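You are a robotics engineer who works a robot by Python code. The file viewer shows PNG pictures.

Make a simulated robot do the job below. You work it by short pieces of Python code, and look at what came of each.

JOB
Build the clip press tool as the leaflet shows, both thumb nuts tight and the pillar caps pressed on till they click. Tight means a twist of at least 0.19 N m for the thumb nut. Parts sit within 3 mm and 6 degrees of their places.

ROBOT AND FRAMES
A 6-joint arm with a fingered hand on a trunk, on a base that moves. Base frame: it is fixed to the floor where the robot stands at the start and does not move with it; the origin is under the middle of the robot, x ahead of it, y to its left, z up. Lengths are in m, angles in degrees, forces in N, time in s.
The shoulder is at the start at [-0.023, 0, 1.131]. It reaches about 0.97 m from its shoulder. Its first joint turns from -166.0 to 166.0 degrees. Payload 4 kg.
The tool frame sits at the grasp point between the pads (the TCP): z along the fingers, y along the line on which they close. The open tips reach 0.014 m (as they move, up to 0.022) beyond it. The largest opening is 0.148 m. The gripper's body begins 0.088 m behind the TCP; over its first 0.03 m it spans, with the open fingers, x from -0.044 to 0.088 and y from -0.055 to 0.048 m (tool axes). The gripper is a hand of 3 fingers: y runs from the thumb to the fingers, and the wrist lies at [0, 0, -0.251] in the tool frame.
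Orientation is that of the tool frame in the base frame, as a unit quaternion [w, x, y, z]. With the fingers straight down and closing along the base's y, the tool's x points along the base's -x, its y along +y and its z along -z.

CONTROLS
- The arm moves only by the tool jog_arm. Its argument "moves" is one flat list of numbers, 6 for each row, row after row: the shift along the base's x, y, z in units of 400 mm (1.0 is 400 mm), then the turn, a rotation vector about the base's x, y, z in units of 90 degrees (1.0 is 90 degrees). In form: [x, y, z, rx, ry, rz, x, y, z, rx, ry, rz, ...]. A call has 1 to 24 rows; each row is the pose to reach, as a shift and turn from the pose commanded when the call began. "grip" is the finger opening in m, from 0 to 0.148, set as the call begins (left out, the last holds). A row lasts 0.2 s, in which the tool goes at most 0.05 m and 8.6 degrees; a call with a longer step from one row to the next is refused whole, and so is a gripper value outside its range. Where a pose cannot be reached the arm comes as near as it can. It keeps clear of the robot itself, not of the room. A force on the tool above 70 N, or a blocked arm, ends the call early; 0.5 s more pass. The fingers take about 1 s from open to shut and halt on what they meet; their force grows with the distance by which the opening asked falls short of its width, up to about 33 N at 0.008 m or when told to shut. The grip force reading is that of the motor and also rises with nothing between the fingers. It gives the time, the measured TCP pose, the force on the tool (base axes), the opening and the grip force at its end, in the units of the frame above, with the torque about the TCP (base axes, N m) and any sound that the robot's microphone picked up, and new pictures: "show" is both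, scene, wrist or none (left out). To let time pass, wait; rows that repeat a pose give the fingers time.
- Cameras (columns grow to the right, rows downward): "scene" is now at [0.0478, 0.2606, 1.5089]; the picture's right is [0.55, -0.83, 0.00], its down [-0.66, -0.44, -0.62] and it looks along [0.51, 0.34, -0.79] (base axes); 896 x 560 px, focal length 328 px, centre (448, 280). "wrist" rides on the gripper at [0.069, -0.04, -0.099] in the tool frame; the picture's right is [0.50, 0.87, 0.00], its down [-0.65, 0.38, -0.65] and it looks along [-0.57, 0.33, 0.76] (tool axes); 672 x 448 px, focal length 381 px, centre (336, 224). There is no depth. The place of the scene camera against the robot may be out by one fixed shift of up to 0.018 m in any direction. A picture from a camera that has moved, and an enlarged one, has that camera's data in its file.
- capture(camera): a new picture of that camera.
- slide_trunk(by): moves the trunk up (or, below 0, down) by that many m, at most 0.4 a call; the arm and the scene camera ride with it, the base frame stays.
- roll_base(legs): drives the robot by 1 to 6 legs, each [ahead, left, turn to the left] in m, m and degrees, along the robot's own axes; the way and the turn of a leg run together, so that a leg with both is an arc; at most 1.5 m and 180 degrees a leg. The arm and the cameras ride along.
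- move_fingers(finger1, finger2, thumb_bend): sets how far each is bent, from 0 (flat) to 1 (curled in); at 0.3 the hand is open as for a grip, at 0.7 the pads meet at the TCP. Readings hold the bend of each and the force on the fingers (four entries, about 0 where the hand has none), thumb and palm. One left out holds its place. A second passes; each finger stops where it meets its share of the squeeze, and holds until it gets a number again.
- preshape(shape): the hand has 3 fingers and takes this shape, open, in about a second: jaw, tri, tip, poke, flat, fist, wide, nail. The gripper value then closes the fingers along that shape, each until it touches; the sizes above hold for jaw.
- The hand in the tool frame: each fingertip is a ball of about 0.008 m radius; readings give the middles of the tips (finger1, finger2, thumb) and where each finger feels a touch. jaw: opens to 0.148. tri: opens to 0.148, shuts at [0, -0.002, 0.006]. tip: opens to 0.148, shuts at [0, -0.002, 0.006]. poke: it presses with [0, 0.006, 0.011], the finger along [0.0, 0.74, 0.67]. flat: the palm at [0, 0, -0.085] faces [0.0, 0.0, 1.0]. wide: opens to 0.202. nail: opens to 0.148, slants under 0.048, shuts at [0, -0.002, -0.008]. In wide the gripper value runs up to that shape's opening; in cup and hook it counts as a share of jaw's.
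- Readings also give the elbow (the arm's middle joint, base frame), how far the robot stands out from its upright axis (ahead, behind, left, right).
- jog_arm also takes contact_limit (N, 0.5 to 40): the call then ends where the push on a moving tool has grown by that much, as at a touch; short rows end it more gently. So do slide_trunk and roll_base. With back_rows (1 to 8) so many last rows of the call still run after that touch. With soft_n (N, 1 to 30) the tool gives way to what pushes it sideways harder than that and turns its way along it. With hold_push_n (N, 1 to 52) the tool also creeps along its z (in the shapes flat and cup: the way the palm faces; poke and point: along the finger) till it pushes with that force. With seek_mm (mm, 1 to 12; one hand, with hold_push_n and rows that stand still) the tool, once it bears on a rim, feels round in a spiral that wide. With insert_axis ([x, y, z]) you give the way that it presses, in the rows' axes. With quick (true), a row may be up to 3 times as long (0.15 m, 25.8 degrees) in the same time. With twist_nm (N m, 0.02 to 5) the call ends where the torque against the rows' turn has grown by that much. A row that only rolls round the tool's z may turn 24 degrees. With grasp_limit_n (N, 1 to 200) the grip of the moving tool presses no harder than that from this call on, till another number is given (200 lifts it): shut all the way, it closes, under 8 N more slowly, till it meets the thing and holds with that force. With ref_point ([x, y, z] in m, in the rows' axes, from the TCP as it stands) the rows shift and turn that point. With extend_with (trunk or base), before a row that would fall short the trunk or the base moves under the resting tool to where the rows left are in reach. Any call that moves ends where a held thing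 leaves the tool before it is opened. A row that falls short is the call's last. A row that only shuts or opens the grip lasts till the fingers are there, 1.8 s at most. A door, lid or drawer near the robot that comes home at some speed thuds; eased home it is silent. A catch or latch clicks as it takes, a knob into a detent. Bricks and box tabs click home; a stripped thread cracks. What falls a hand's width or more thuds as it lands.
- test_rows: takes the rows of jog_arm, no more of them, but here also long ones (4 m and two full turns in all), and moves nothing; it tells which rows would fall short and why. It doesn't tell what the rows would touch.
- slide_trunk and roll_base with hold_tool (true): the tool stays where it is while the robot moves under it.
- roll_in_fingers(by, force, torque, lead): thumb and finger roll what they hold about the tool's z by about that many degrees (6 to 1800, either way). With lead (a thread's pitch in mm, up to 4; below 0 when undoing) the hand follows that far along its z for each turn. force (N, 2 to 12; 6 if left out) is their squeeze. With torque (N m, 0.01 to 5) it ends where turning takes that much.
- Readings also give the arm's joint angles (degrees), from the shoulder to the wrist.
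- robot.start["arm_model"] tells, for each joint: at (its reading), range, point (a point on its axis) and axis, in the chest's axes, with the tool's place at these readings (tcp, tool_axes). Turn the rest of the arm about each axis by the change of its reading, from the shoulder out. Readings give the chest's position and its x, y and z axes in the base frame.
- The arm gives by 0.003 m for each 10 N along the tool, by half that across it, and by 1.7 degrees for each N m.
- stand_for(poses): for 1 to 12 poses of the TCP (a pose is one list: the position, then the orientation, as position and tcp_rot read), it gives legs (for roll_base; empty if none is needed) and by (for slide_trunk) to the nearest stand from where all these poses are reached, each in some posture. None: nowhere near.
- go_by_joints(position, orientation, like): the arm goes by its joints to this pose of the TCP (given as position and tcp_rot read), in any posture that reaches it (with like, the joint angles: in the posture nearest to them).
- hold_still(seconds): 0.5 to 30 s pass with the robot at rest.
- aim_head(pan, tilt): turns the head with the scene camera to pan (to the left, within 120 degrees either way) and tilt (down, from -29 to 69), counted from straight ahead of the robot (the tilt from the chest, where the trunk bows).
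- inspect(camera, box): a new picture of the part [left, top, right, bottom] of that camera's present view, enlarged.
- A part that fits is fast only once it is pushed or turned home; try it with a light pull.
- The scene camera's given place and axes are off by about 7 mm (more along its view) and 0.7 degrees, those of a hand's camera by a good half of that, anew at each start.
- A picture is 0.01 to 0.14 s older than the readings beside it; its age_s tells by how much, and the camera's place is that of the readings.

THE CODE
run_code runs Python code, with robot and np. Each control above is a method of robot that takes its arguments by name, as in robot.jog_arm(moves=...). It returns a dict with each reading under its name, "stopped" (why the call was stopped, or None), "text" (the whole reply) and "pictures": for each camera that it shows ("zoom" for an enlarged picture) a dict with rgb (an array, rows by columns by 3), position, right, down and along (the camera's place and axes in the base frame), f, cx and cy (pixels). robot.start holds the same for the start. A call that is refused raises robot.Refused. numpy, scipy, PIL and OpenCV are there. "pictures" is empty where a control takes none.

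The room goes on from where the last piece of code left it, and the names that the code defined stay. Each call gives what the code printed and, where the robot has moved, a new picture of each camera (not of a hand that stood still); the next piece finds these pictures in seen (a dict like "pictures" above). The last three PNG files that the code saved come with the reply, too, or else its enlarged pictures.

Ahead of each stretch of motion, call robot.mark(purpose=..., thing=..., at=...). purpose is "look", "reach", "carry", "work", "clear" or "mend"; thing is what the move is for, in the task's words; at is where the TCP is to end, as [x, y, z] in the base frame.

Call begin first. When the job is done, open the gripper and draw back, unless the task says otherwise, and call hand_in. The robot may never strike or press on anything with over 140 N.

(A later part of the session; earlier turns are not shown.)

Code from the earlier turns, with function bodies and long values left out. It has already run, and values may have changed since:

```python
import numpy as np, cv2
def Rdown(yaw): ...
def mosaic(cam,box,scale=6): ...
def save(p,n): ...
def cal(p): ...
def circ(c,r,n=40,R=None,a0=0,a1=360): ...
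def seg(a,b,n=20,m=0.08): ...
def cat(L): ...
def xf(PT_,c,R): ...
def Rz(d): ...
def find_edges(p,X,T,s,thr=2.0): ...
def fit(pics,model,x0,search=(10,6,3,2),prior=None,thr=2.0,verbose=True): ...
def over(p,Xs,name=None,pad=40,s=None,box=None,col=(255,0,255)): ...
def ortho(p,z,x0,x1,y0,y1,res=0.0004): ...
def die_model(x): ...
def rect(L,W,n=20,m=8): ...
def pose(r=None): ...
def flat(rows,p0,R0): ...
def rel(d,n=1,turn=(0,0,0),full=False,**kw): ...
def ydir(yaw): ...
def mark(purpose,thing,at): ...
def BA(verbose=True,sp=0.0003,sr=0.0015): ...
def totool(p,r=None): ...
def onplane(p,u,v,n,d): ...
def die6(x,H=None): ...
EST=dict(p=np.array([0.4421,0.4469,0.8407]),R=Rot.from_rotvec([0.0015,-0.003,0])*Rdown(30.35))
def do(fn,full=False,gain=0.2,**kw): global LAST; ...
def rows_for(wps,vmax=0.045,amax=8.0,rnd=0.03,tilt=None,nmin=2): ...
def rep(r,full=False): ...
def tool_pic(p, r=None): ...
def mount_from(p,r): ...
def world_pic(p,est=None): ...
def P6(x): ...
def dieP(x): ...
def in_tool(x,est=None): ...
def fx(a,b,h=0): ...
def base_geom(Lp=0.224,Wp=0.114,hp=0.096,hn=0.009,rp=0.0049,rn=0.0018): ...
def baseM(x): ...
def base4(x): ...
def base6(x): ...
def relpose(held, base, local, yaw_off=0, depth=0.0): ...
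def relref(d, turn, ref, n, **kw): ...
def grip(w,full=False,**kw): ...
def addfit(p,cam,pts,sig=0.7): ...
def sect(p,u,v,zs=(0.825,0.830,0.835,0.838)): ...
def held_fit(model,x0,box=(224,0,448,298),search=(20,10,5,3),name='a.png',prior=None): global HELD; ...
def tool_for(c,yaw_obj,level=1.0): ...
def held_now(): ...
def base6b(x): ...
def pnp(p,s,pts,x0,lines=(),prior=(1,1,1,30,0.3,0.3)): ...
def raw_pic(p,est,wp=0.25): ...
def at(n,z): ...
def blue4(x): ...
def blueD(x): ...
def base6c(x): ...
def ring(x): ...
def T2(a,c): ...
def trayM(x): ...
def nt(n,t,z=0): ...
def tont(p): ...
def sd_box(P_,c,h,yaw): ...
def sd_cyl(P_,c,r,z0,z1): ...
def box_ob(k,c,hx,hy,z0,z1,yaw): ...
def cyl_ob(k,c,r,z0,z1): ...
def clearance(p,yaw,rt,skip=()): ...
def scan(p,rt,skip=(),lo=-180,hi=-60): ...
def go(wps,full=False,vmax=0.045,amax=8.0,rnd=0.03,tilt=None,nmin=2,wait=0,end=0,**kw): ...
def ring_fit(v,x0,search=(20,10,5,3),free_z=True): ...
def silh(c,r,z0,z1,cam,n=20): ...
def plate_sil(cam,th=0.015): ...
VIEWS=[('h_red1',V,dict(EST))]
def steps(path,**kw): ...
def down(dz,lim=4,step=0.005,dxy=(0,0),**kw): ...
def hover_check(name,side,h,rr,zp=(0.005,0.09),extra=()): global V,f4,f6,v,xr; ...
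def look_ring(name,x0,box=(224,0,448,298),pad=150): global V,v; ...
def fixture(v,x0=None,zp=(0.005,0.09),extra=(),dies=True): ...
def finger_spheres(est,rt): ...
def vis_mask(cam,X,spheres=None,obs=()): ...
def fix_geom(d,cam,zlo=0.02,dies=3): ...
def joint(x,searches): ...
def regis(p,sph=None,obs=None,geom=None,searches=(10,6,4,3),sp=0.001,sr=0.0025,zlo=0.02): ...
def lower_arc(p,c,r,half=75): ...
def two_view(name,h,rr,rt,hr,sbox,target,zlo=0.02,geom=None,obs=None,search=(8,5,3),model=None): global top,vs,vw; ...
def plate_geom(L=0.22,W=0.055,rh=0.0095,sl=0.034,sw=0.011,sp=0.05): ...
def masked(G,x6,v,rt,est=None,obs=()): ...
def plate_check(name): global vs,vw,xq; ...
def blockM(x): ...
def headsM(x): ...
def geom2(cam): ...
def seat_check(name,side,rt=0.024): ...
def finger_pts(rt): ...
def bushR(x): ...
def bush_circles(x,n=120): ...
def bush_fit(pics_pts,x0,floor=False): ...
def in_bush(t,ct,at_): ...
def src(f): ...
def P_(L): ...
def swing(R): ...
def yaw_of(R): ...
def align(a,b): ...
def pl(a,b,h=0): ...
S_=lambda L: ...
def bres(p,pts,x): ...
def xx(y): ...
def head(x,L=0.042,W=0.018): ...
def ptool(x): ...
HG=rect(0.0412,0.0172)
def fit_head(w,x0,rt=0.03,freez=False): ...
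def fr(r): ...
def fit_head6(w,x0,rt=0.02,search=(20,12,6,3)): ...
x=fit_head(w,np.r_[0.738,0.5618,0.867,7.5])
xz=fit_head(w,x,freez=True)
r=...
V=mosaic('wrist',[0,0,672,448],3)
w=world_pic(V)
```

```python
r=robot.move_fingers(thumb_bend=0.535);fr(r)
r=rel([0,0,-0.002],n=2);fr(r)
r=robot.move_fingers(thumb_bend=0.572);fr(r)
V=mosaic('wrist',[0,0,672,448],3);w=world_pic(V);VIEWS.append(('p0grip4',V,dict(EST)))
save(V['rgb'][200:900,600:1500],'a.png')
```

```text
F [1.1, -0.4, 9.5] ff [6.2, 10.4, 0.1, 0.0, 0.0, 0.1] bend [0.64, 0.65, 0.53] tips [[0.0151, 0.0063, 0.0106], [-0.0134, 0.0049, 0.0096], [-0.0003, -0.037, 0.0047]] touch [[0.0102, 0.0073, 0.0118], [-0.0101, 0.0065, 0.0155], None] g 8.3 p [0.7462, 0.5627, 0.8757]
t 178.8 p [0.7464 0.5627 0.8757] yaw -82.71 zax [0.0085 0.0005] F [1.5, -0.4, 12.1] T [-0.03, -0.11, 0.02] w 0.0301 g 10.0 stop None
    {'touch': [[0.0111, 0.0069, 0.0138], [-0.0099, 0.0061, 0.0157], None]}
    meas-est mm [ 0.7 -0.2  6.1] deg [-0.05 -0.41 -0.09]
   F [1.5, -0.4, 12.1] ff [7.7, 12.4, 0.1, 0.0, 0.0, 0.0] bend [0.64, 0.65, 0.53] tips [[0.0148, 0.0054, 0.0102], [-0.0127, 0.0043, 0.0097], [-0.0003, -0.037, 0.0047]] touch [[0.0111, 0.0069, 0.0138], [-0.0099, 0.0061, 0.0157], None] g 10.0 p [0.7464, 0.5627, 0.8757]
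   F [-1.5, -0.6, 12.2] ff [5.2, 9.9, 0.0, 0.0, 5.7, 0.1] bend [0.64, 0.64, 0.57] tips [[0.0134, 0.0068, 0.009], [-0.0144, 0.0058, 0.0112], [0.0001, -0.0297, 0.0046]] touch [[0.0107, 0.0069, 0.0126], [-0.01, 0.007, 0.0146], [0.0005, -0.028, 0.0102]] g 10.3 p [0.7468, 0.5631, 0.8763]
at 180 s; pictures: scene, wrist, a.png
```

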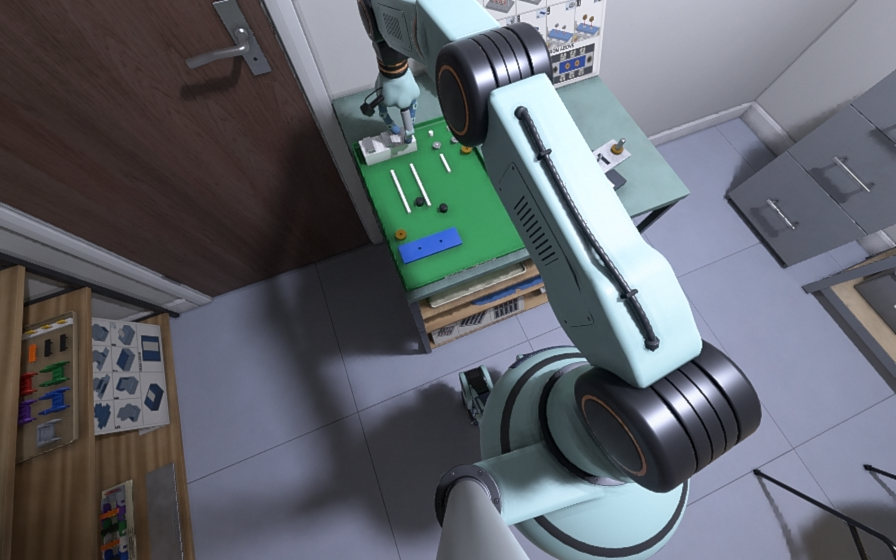

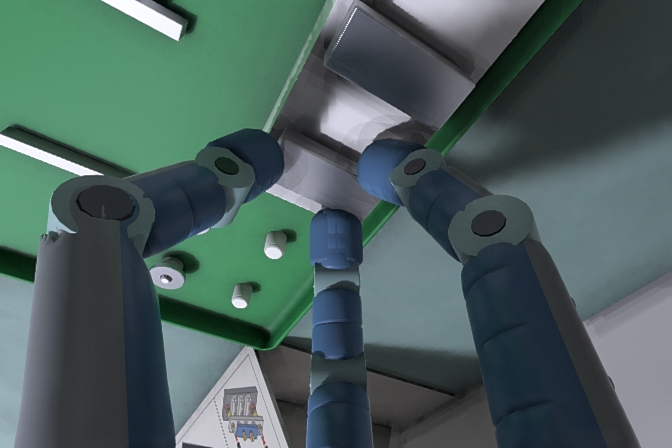

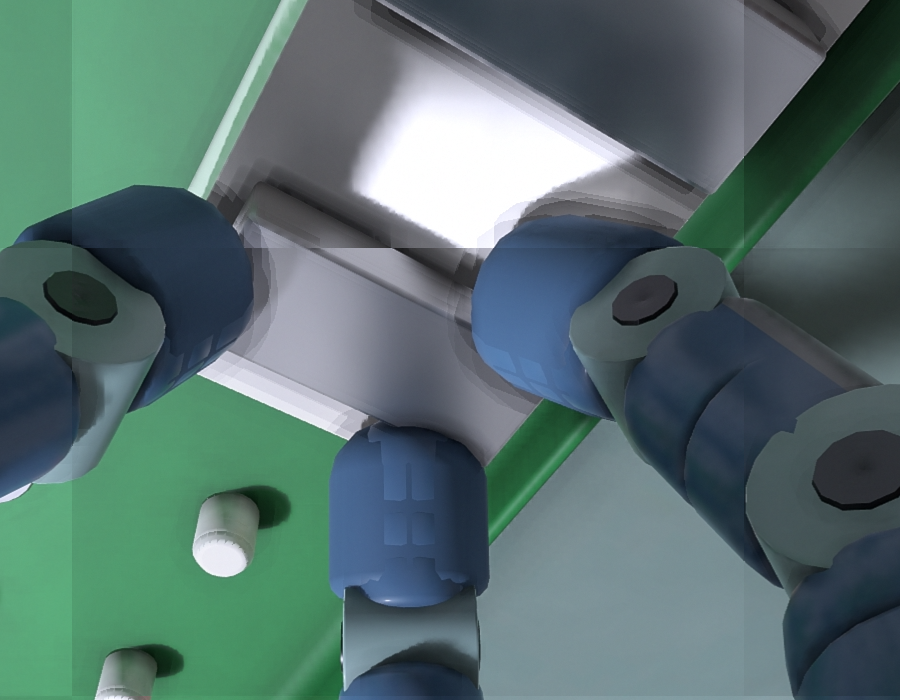

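```python
r=robot.move_fingers(thumb_bend=0.525);fr(r)
that=nt(0,1,0);nhat=nt(1,0,0)
r=relref([0,0,0.013],-9*that,EST['R'].apply([0,0.006,0.010]),5);fr(r)
V=mosaic('wrist',[0,0,672,448],3);w=world_pic(V);VIEWS.append(('p0up',V,dict(EST)))
save(V['rgb'][200:900,600:1500],'a.png')
Sb=mosaic('scene',[340,100,489,193],6);save(cv2.resize(Sb['rgb'][100:340,290:560],None,fx=3,fy=3,interpolation=cv2.INTER_CUBIC),'b.png')
```

```text
F [2.3, 0.6, 12.5] ff [4.7, 14.0, 0.1, 0.0, 0.0, 0.1] bend [0.64, 0.65, 0.54] tips [[0.0151, 0.0048, 0.0098], [-0.0144, 0.0043, 0.0116], [0.0003, -0.0376, 0.0056]] touch [[0.0106, 0.0064, 0.0117], [-0.0106, 0.0064, 0.0176], None] g 9.3 p [0.7467, 0.5627, 0.8756]
t 182.5 p [0.7451 0.5631 0.8822] yaw -82.60 zax [0.1592 0.0272] F [1.1, 1.8, 1.7] T [0.09, -0.04, 0.01] w 0.0265 g 1.1 stop None
    {'touch': [[0.0081, 0.0027, 0.0182], None, None]}
    meas-est mm [0.9 0.4 0.7] deg [ 0.31 -0.16  0.04]
   F [1.1, 1.8, 1.7] ff [2.3, 0.2, 0.0, 0.0, 0.0, 0.0] bend [0.67, 0.65, 0.54] tips [[0.0094, 0.0018, 0.0106], [-0.0133, 0.0035, 0.011], [0.0003, -0.0376, 0.0056]] touch [[0.0081, 0.0027, 0.0182], None, None] g 1.1 p [0.7451, 0.5631, 0.8822]
at 182 s; pictures: scene, wrist, a.png, b.png
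```

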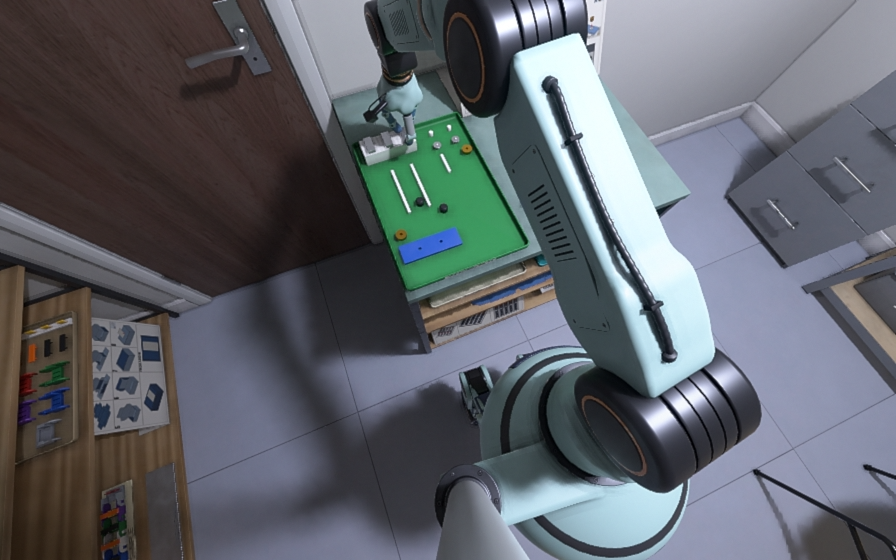

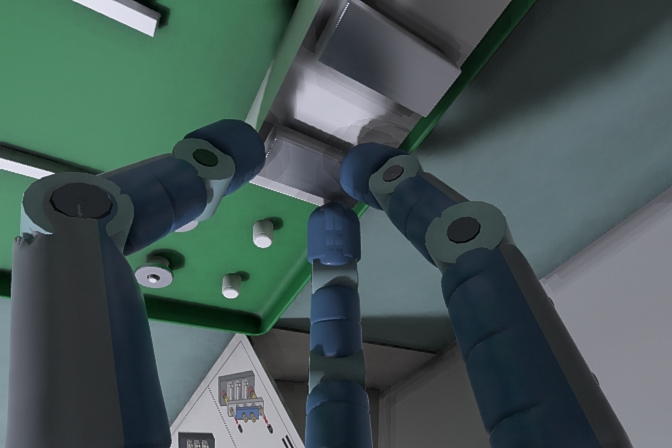

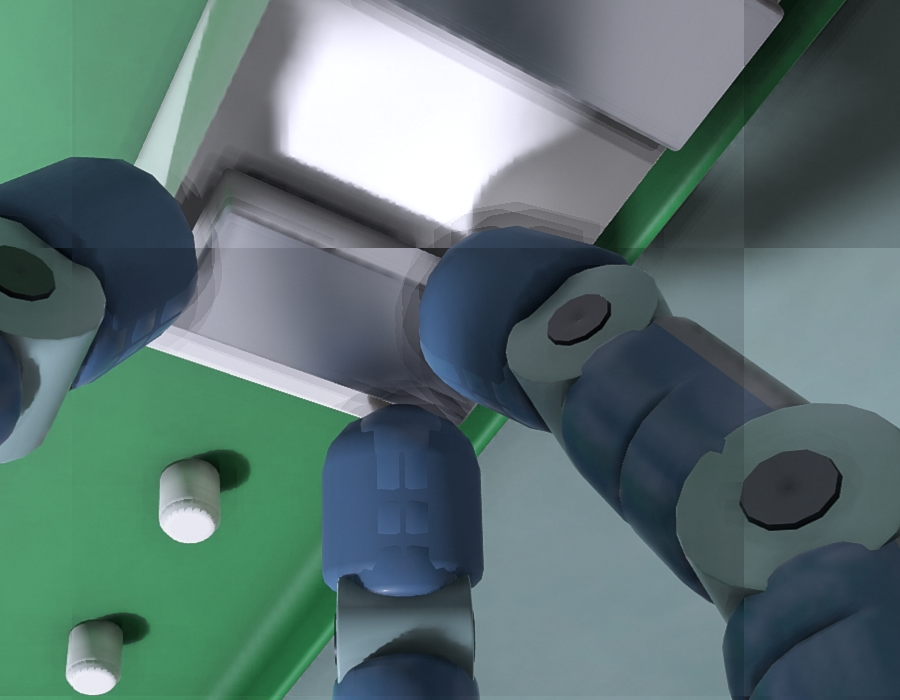

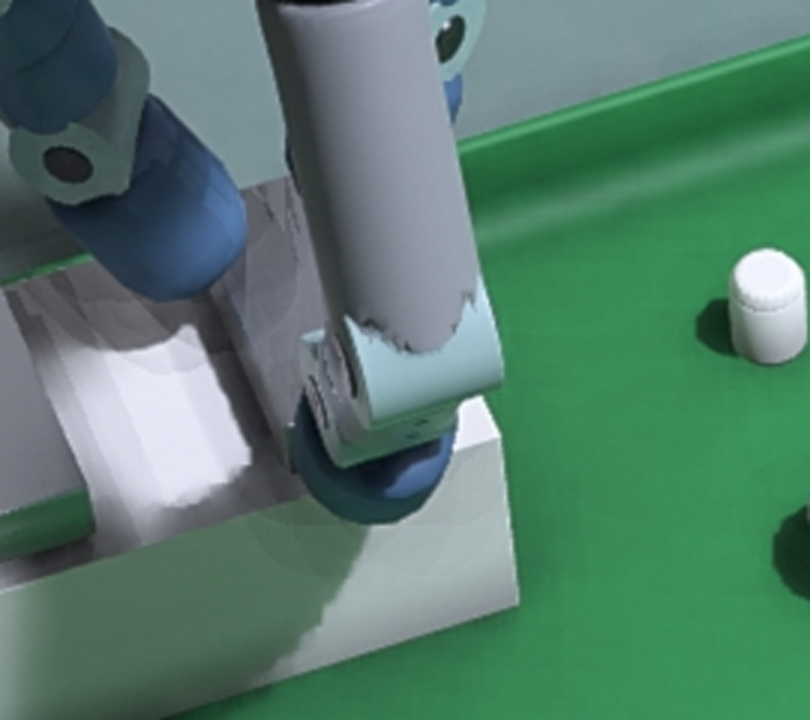

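```python
x=np.r_[0.7390,0.5622,0.866,7.7]
yw=7.6
p=x[:3]-Rdown(yw).apply([0.0012,-0.003,0])
mark('mend','T punch, nail pinch',np.r_[p[:2],0.868])
r=go([(EST['p']+[0,0,0.018],-78),(np.r_[p[:2],0.900],yw)],rnd=0.01)
r=robot.preshape(shape='nail');fr(r)
r=rel([0,0,0],n=1,grip=0.034,grasp_limit_n=10);fr(r);print(r['gripper_width'])
V=mosaic('wrist',[0,0,672,448],3);w=world_pic(V);VIEWS.append(('nail34',V,dict(EST)))
save(V['rgb'][150:1050,450:1650],'a.png')
Sb=mosaic('scene',[340,80,489,173],6);save(cv2.resize(Sb['rgb'][140:440,240:580],None,fx=3,fy=3,interpolation=cv2.INTER_CUBIC),'b.png')
```

```text
t 185.7 p [0.7411 0.5652 0.8998] yaw 7.68 zax [ 0.0041 -0.0017] F [-0.1, -0.7, 0.5] T [-0.02, 0.0, 0.06] w 0.025 g 0.1 stop None
    meas-est mm [ 1.3 -0.1 -0.2] deg [-0.1  -0.24  0.08]
   F [-0.9, -0.3, 0.1] ff [0.1, 0.0, 0.1, 0.0, 0.0, 0.1] bend [0.33, 0.31, 0.33] tips [[0.0649, 0.0361, 0.0087], [-0.0686, 0.0402, 0.0078], [-0.0003, -0.0803, 0.0071]] touch None g 0.0 p [0.7409, 0.5653, 0.8998]
t 189.4 p [0.7409 0.5653 0.8997] yaw 7.57 zax [ 0.0021 -0.0019] F [0.8, 1.0, 0.0] T [0.01, 0.01, 0.04] w 0.0342 g 0.0 stop None
    {'mean force': [0.22, 0.07, -0.09]}
    meas-est mm [ 0.8 -0.  -0.3] deg [-0.09 -0.07 -0.05]
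   F [0.8, 1.0, 0.0] ff [0.0, 0.0, 0.0, 0.0, 0.1, 0.1] bend [0.65, 0.66, 0.54] tips [[0.0218, 0.0112, -0.0078], [-0.0207, 0.0127, -0.0083], [-0.0002, -0.0262, -0.0079]] touch None g 0.0 p [0.7409, 0.5653, 0.8997]
0.0342
at 189 s; pictures: scene, wrist, a.png, b.png
```

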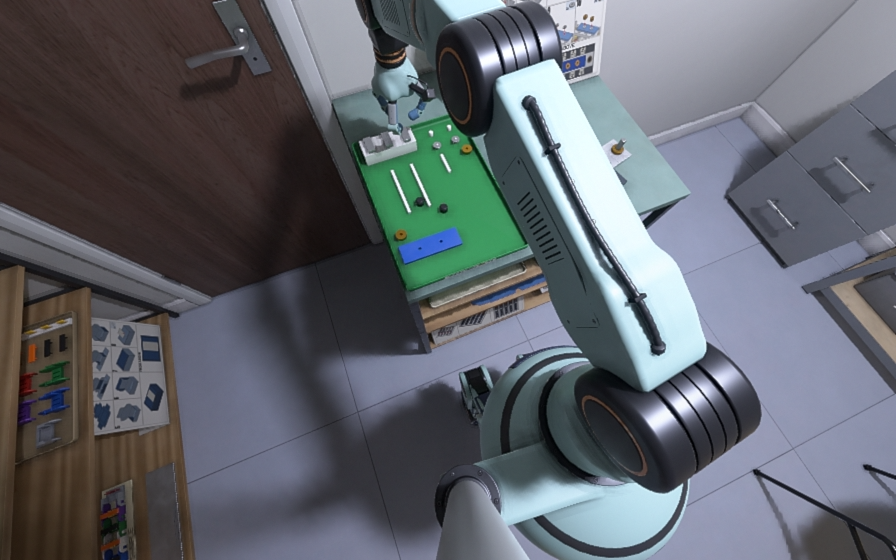

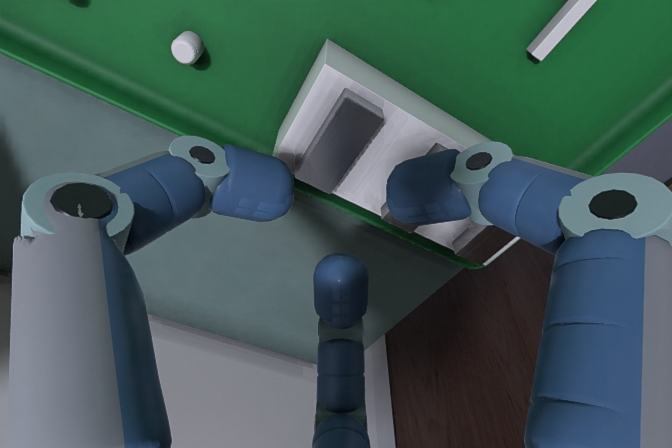

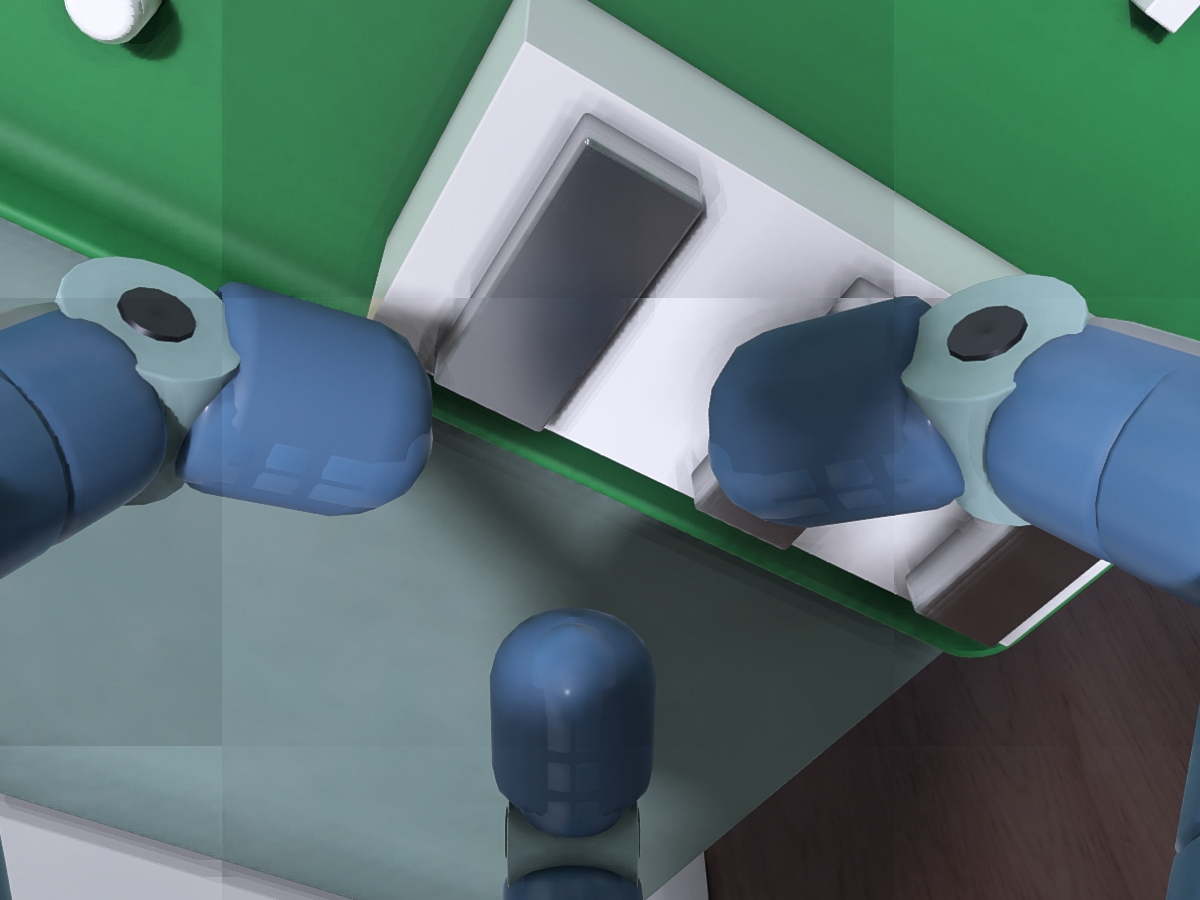

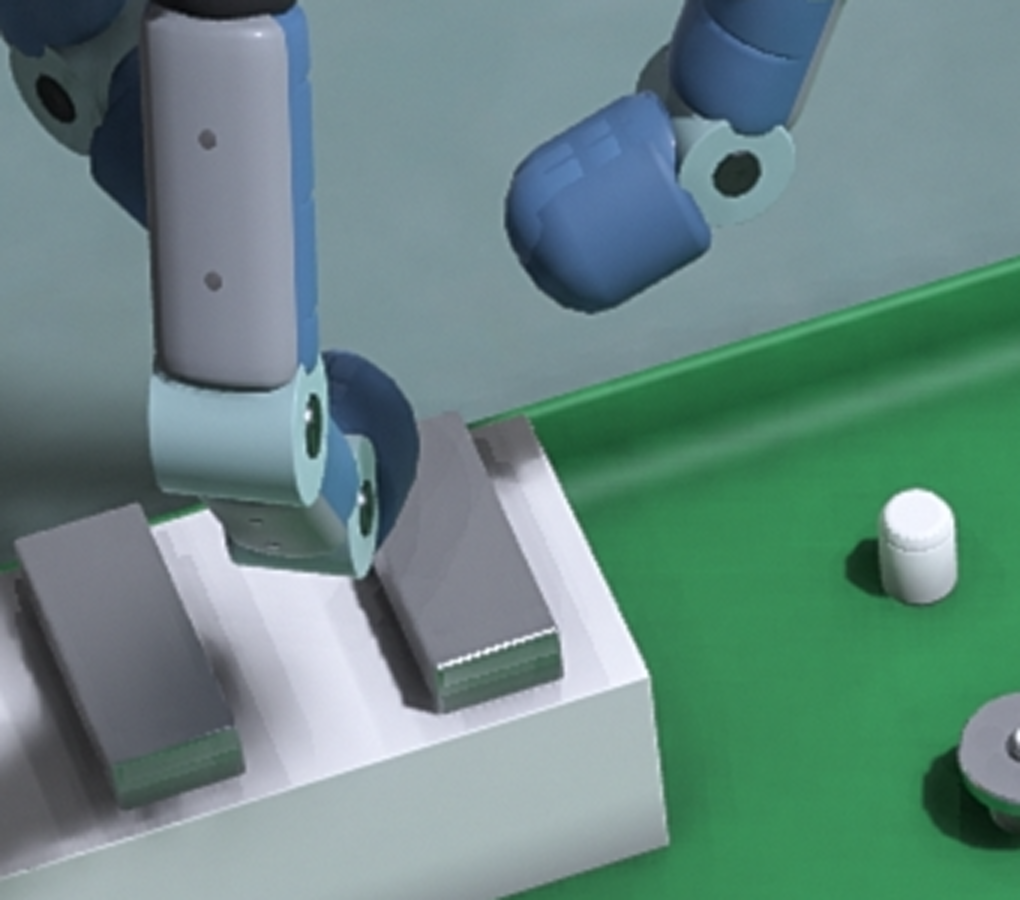

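```python
def onplane(p,uv,n,d):
    ray=p['right']*(uv[0]-p['cx'])/p['f']+p['down']*(uv[1]-p['cy'])/p['f']+p['along']
    return p['position']+ray*(d-p['position']@n)/(ray@n)
tp=tool_pic(V)
nT=np.array([1.,0,0]);nF=np.array([0.5,-0.866,0])
print('nail thumb DIP',onplane(tp,(607,464),nT,0.0085),'f1 DIP',onplane(tp,(450+988,150+333),nF,0.0085),'thumb PIP',onplane(tp,(81*3,200*3),nT,0.010))
Vj=[v for v in VIEWS if v[0]=='p0hover'][0][1];tj=tool_pic(Vj)
print('jaw thumb DIP',onplane(tj,(207*3,158*3),nT,0.0085),'f1 DIP',onplane(tj,(451*3,157*3),nF,0.0085),'thumb PIP',onplane(tj,(81*3,200*3),nT,0.010))
def sph(c,r,cam,n=40):
    d=c-cam;d/=np.linalg.norm(d);u=np.cross(d,[0,0,1.]);u/=np.linalg.norm(u);v=np.cross(d,u);a=np.linspace(0,2*np.pi,n,endpoint=False)
    return c+r*(np.cos(a)[:,None]*u+np.sin(a)[:,None]*v)
tips=[np.array([0.025*np.cos(a),0.025*np.sin(a),-0.008]) for a in np.radians([30,150,270])]
over(tp,[sph(t+[0.0012,-0.0003,0],0.008,tp['position']) for t in tips],'a.png',box=[450,300,1650,1050],s=1)
tips=[np.array(t) for t in[[0.0198,0.0117,0.006],[-0.0198,0.0117,0.006],[0,-0.038,0.006]]]
over(tj,[sph(t+[0.0012,-0.0003,0],0.008,tp['position']) for t in tips],'b.png',box=[450,300,1650,1050],s=1)
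```

```text
nail thumb DIP [ 0.0085 -0.0471 -0.0151] f1 DIP [ 0.0444  0.0158 -0.017 ] thumb PIP [ 0.01   -0.0621 -0.0462]
jaw thumb DIP [ 0.0085 -0.0457 -0.0156] f1 DIP [ 0.0391  0.0128 -0.0101] thumb PIP [ 0.01   -0.0621 -0.0462]
at 189 s; pictures: a.png, b.png
```

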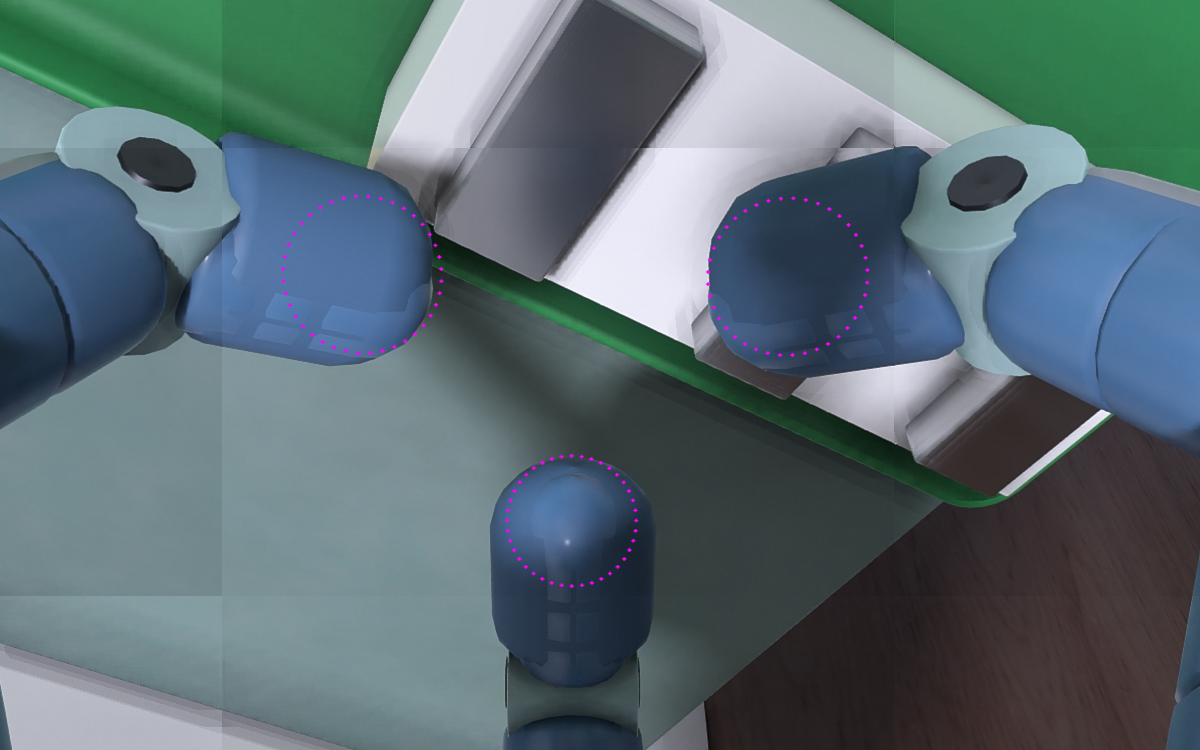

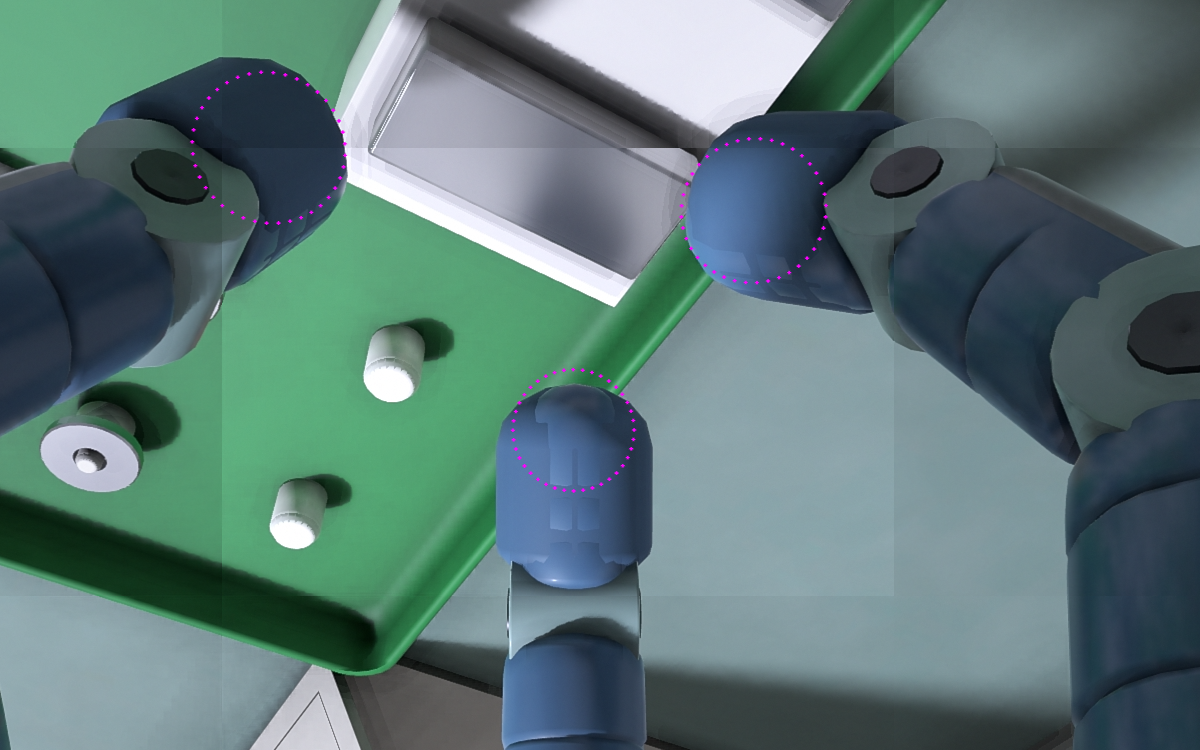

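```python
r=robot.preshape(shape='jaw')
x=np.r_[0.7392,0.5626,0.867,7.8]
HP=np.array([0.0012,-0.0056,0])
p=ptool(x)
mark('mend','T punch, grip anew',np.r_[p[:2],0.872])
r=go([(np.r_[p[:2],0.892],x[3]-90)],grip=0.031,grasp_limit_n=12)
r=robot.move_fingers(thumb_bend=0.53);fr(r)
V=mosaic('wrist',[0,0,672,448],3);w=world_pic(V);VIEWS.append(('p0hover3',V,dict(EST)))
x=fit_head(w,x);xz=fit_head(w,x,freez=True);print(x,xz,ptool(x)-EST['p'],EST['p'])
over(w,[xf(HG,*P6(np.r_[x,0,0]))[0]],'a.png',pad=250)
```

```text
t 193.5 p [0.7428 0.5618 0.8923] yaw -82.30 zax [ 0.0015 -0.0013] F [0.3, 0.4, -0.4] T [0.01, -0.01, 0.02] w 0.0312 g 0.1 stop None
    meas-est mm [-2.1 -0.4  0.3] deg [-0.08 -0.09 -0.1 ]
   F [0.9, 0.4, 0.0] ff [0.0, 0.1, 0.0, 0.0, 0.1, 0.0] bend [0.62, 0.62, 0.53] tips [[0.0203, 0.0115, 0.0059], [-0.0205, 0.0112, 0.0058], [0.0004, -0.0388, 0.0046]] touch None g 0.0 p [0.7429, 0.5619, 0.8924]
  fit med 0.37 px, inl 41/45
  fit med 0.73 px, inl 28/46
[0.7385 0.5621 0.867  6.9869] [0.7378 0.5628 0.8683 7.7471] [-0.0003 -0.0005 -0.0251] [0.7445 0.5621 0.8921]
at 194 s; pictures: scene, wrist, a.png
```

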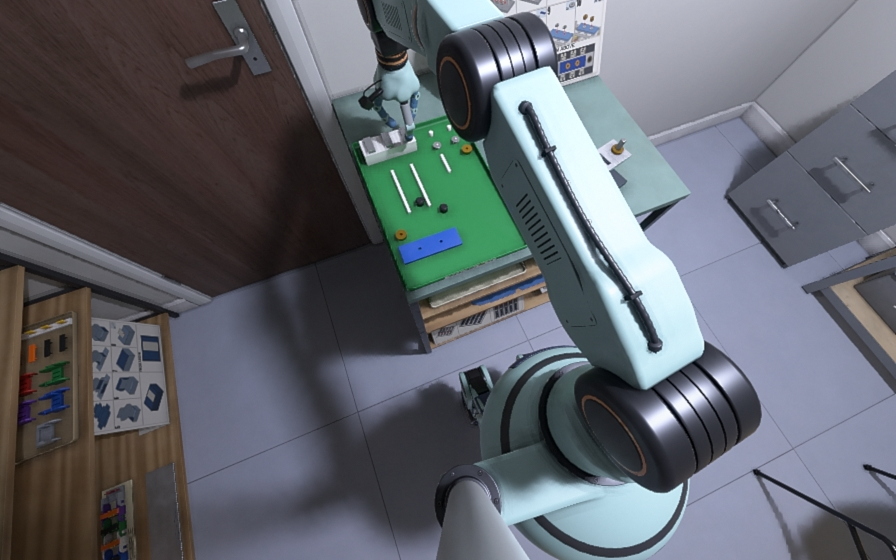

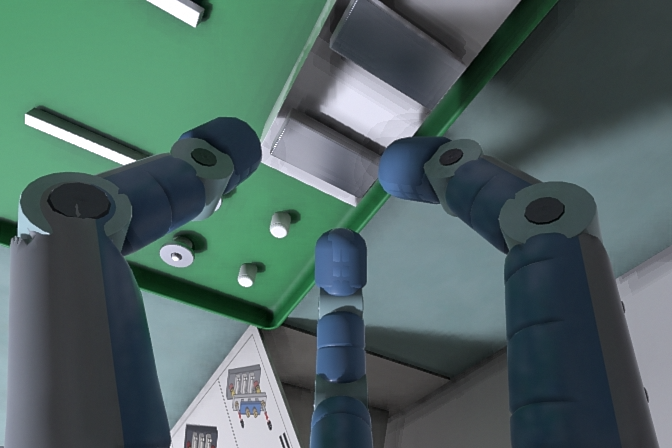

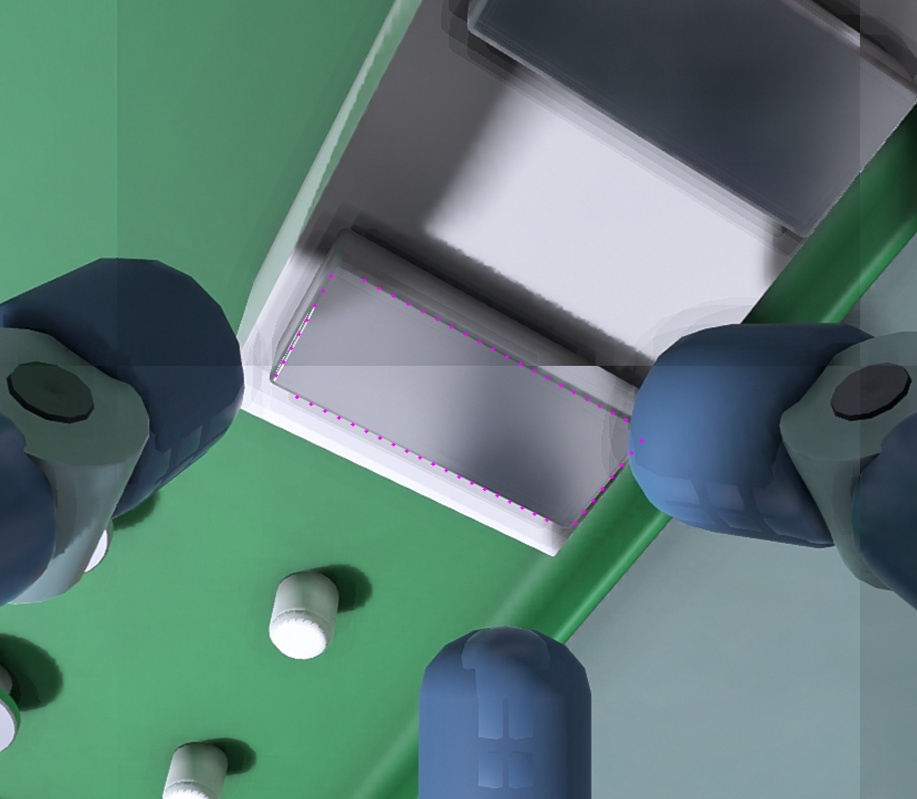

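```python
r=down(EST['p'][2]-0.8713,lim=2.5,step=0.004,dxy=(-0.0005,-0.0003));fr(r)
r=rel([0,0,0],n=2,grip=0.0,grasp_limit_n=12);fr(r)
V=mosaic('wrist',[0,0,672,448],3);w=world_pic(V);VIEWS.append(('p0grip5',V,dict(EST)))
save(V['rgb'][200:900,600:1500],'a.png')
```

```text
t 196.0 p [0.7447 0.5625 0.8713] yaw -82.13 zax [ 0.0002 -0.0028] F [0.7, 0.2, 0.3] T [0.0, -0.03, 0.0] w 0.039 g 1.1 stop None
    {'touch': [[0.019, 0.0115, 0.0151], None, None]}
    tips [[0.0203, 0.0115, 0.0059], [-0.0205, 0.0112, 0.0058], [0.0004, -0.0388, 0.0046]] ff [0.9, 0.0, 0.0, 0.0, 0.1, 0.0] bend [0.62, 0.62, 0.53] J [-12.2, 63.2, 0.0, 42.7, -1.8, 67.0, 5.0]
    meas-est mm [0.7 0.7 0. ] deg [-0.15  0.01  0.08]
    went 20.8 of 20.8 mm
   F [0.7, 0.2, 0.3] ff [0.9, 0.0, 0.0, 0.0, 0.1, 0.0] bend [0.62, 0.62, 0.53] tips [[0.0203, 0.0115, 0.0059], [-0.0205, 0.0112, 0.0058], [0.0004, -0.0388, 0.0046]] touch [[0.019, 0.0115, 0.0151], None, None] g 1.1 p [0.7447, 0.5625, 0.8713]
t 197.5 p [0.7442 0.5624 0.8708] yaw -82.13 zax [ 0.0002 -0.0028] F [-2.0, 0.2, 0.6] T [0.02, 0.02, 0.0] w 0.0341 g 12.2 stop None
    {'mean force': [-0.66, -0.04, 0.83], 'touch': [[0.0085, 0.0066, 0.0051], [-0.0088, 0.0066, 0.0055], [0.0, -0.026, 0.0051]]}
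    meas-est mm [ 0.1  0.5 -0.5] deg [-0.12  0.01  0.07]
   F [-2.0, 0.2, 0.6] ff [8.8, 8.6, 0.0, 0.0, 9.8, 0.1] bend [0.66, 0.66, 0.57] tips [[0.0141, 0.007, 0.0054], [-0.0141, 0.0068, 0.0042], [0.001, -0.0308, 0.005]] touch [[0.0085, 0.0066, 0.0051], [-0.0088, 0.0066, 0.0055], [0.0, -0.026, 0.0051]] g 12.2 p [0.7442, 0.5624, 0.8708]
at 197 s; pictures: scene, wrist, a.png
```

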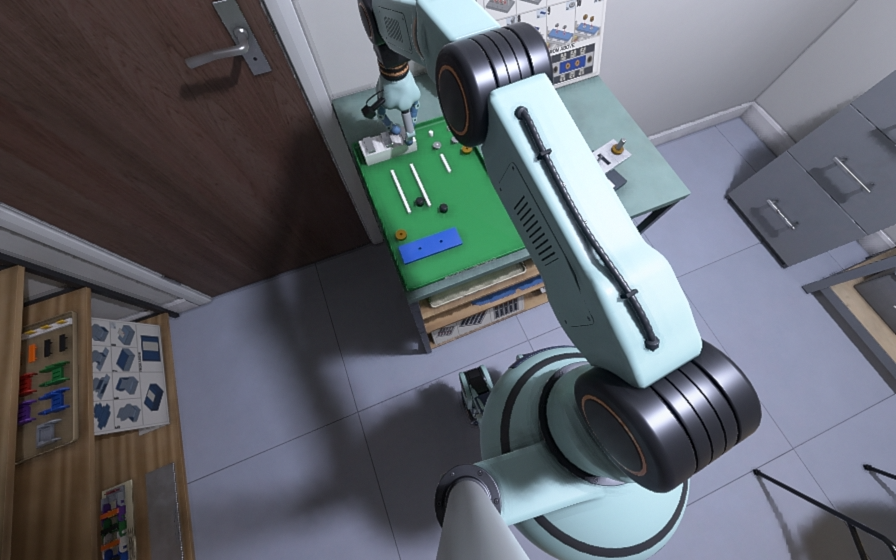

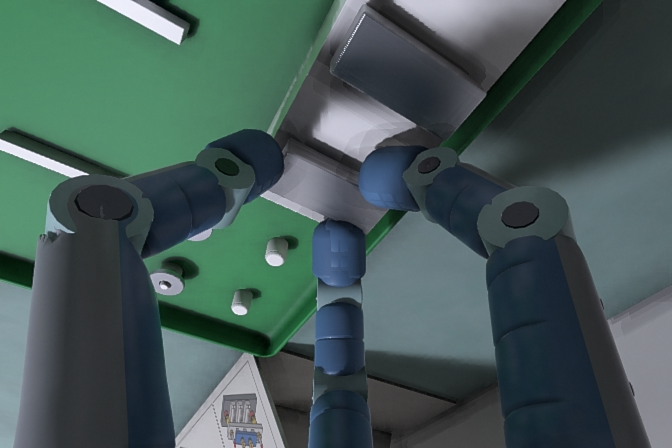

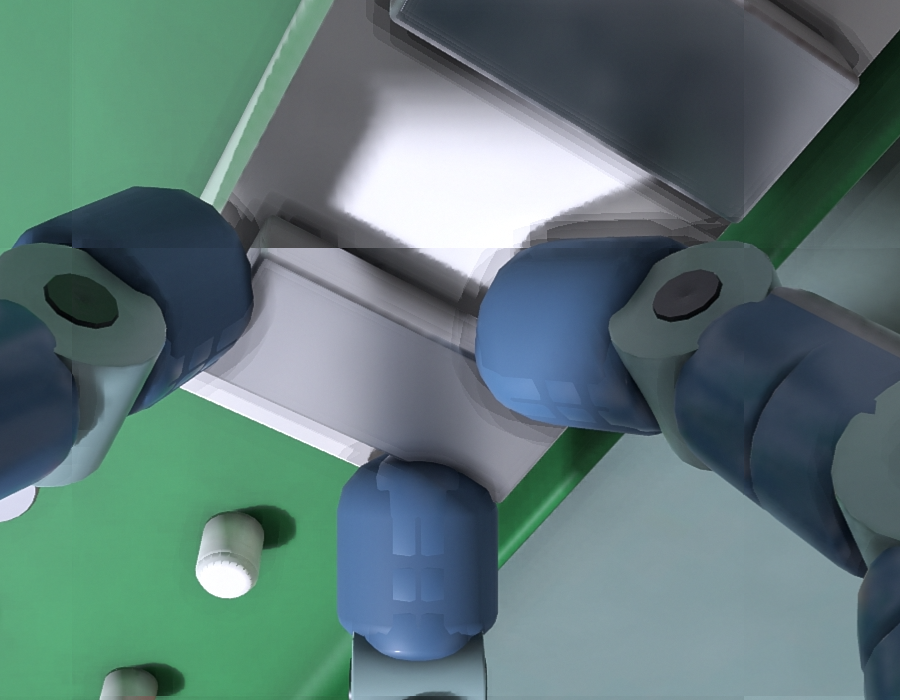

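```python
mark('carry','T punch to the right slot',np.r_[fx(0,-0.05)[:2],0.917])
r=rel([0,0,0.042],n=6);fr(r)
V=mosaic('wrist',[0,0,672,448],3);w=world_pic(V);VIEWS.append(('p0lift2',V,dict(EST)))
save(V['rgb'][200:900,600:1500],'a.png')
Sb=mosaic('scene',[340,80,489,173],6);save(cv2.resize(Sb['rgb'][180:480,240:580],None,fx=3,fy=3,interpolation=cv2.INTER_CUBIC),'b.png')
```

```text
t 199.1 p [0.745  0.5616 0.9136] yaw -82.13 zax [ 0.0002 -0.0028] F [0.1, -1.0, -1.5] T [-0.01, -0.05, 0.0] w 0.0298 g 11.9 stop None
    {'touch': [[0.0086, 0.0075, 0.0135], [-0.0088, 0.0068, 0.013], [-0.0015, -0.0259, 0.0129]]}
    meas-est mm [ 0.9 -0.4  0.4] deg [-0.09  0.    0.05]
   F [0.1, -1.0, -1.5] ff [7.5, 7.2, 0.1, 0.0, 4.1, 0.0] bend [0.68, 0.68, 0.59] tips [[0.0133, 0.0037, 0.004], [-0.0138, 0.0038, 0.0044], [-0.0008, -0.025, 0.004]] touch [[0.0086, 0.0075, 0.0135], [-0.0088, 0.0068, 0.013], [-0.0015, -0.0259, 0.0129]] g 11.9 p [0.745, 0.5616, 0.9136]
at 199 s; pictures: scene, wrist, a.png, b.png
```

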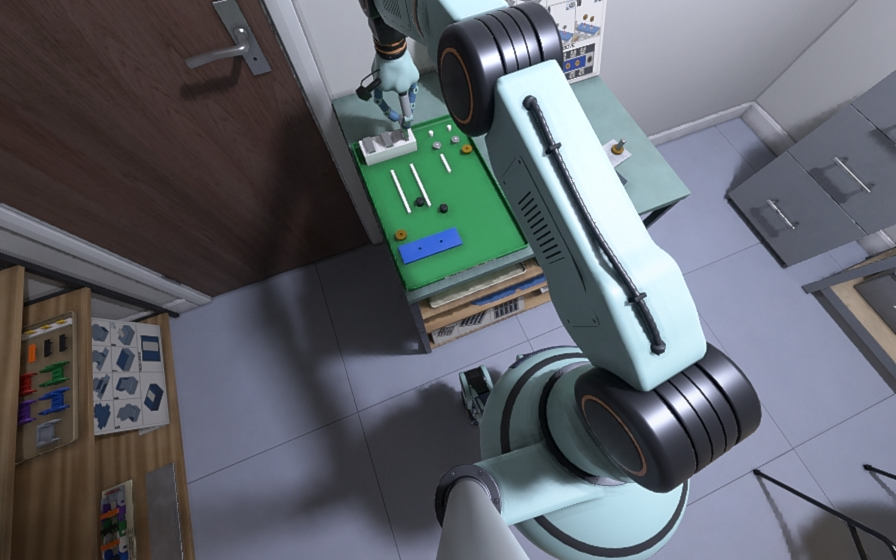

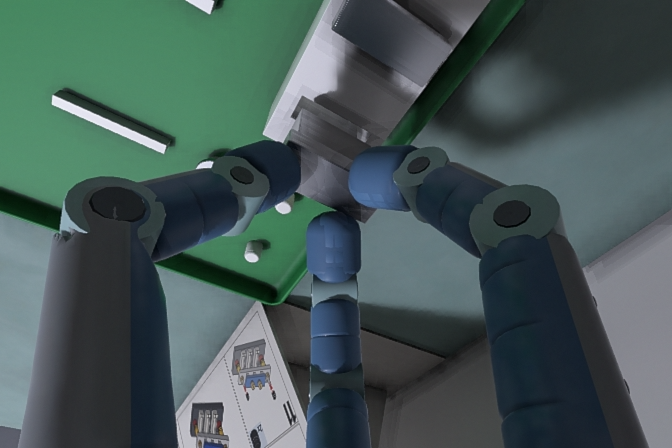

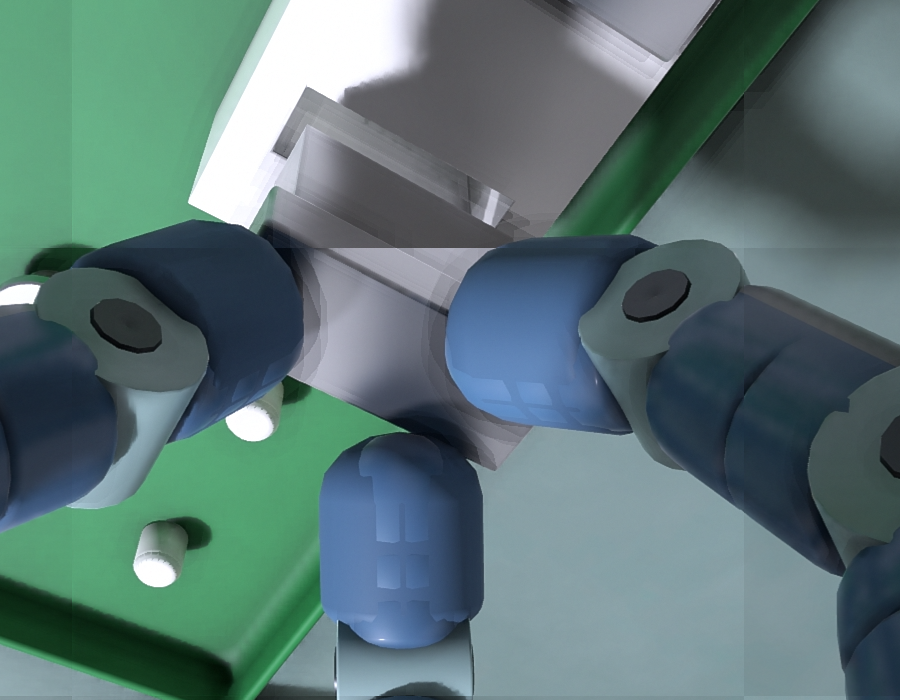

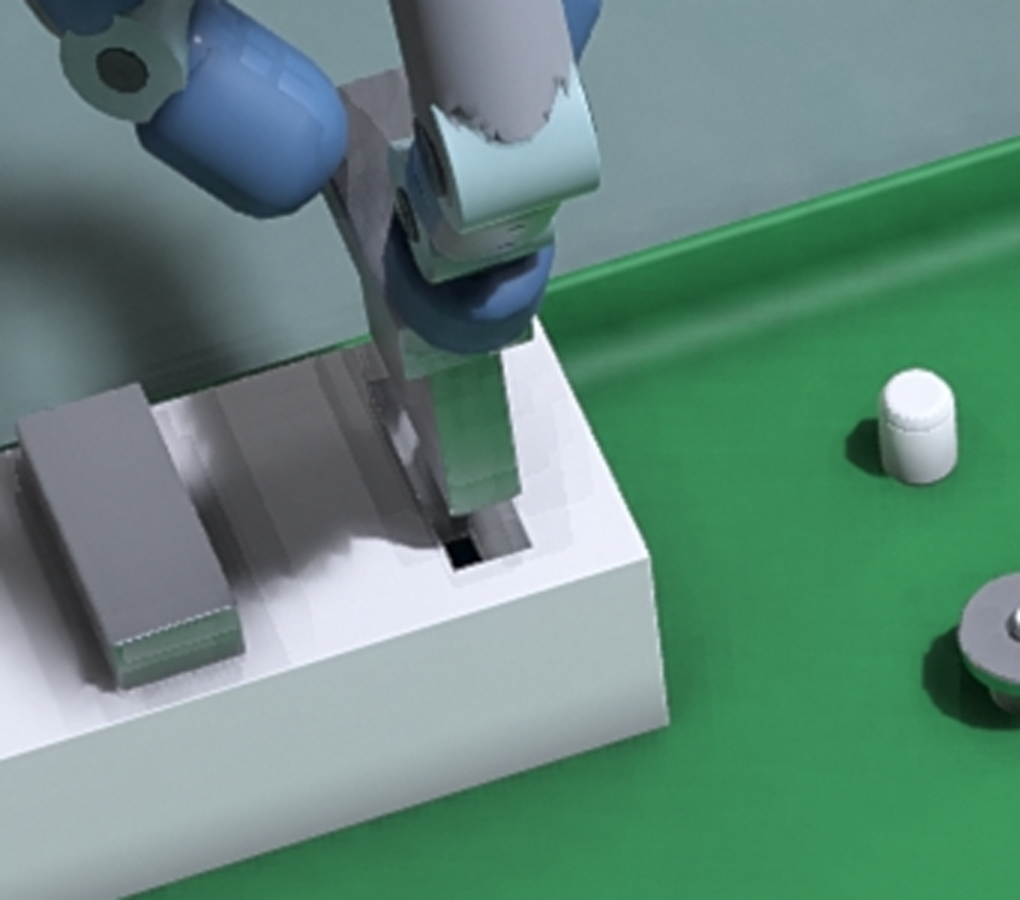

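```python
Z1=mosaic('wrist',[280,90,392,239],6)
r=robot.hold_still(seconds=1.5);fr(r);print(r.get('mean force'))
Z2=mosaic('wrist',[280,90,392,239],6)
g1=cv2.cvtColor(Z1['rgb'],cv2.COLOR_RGB2GRAY).astype(np.float32);g2=cv2.cvtColor(Z2['rgb'],cv2.COLOR_RGB2GRAY).astype(np.float32)
save(np.concatenate([Z1['rgb'],Z2['rgb']],1),'a.png')
save(np.clip(128+4*(g2-g1),0,255).astype(np.uint8),'b.png')
```

```text
F [0.1, -0.3, -1.5] ff [7.6, 7.2, 0.0, 0.1, 4.0, 0.0] bend [0.68, 0.68, 0.59] tips [[0.0133, 0.0037, 0.004], [-0.0138, 0.0038, 0.0044], [-0.0008, -0.025, 0.004]] touch [[0.0095, 0.0079, 0.0134], [-0.0083, 0.0074, 0.0125], [-0.0018, -0.0259, 0.0131]] g 12.0 p [0.7451, 0.5616, 0.9134]
[-0.3, -0.25, -1.19]
at 201 s; pictures: scene, wrist, a.png, b.png
```

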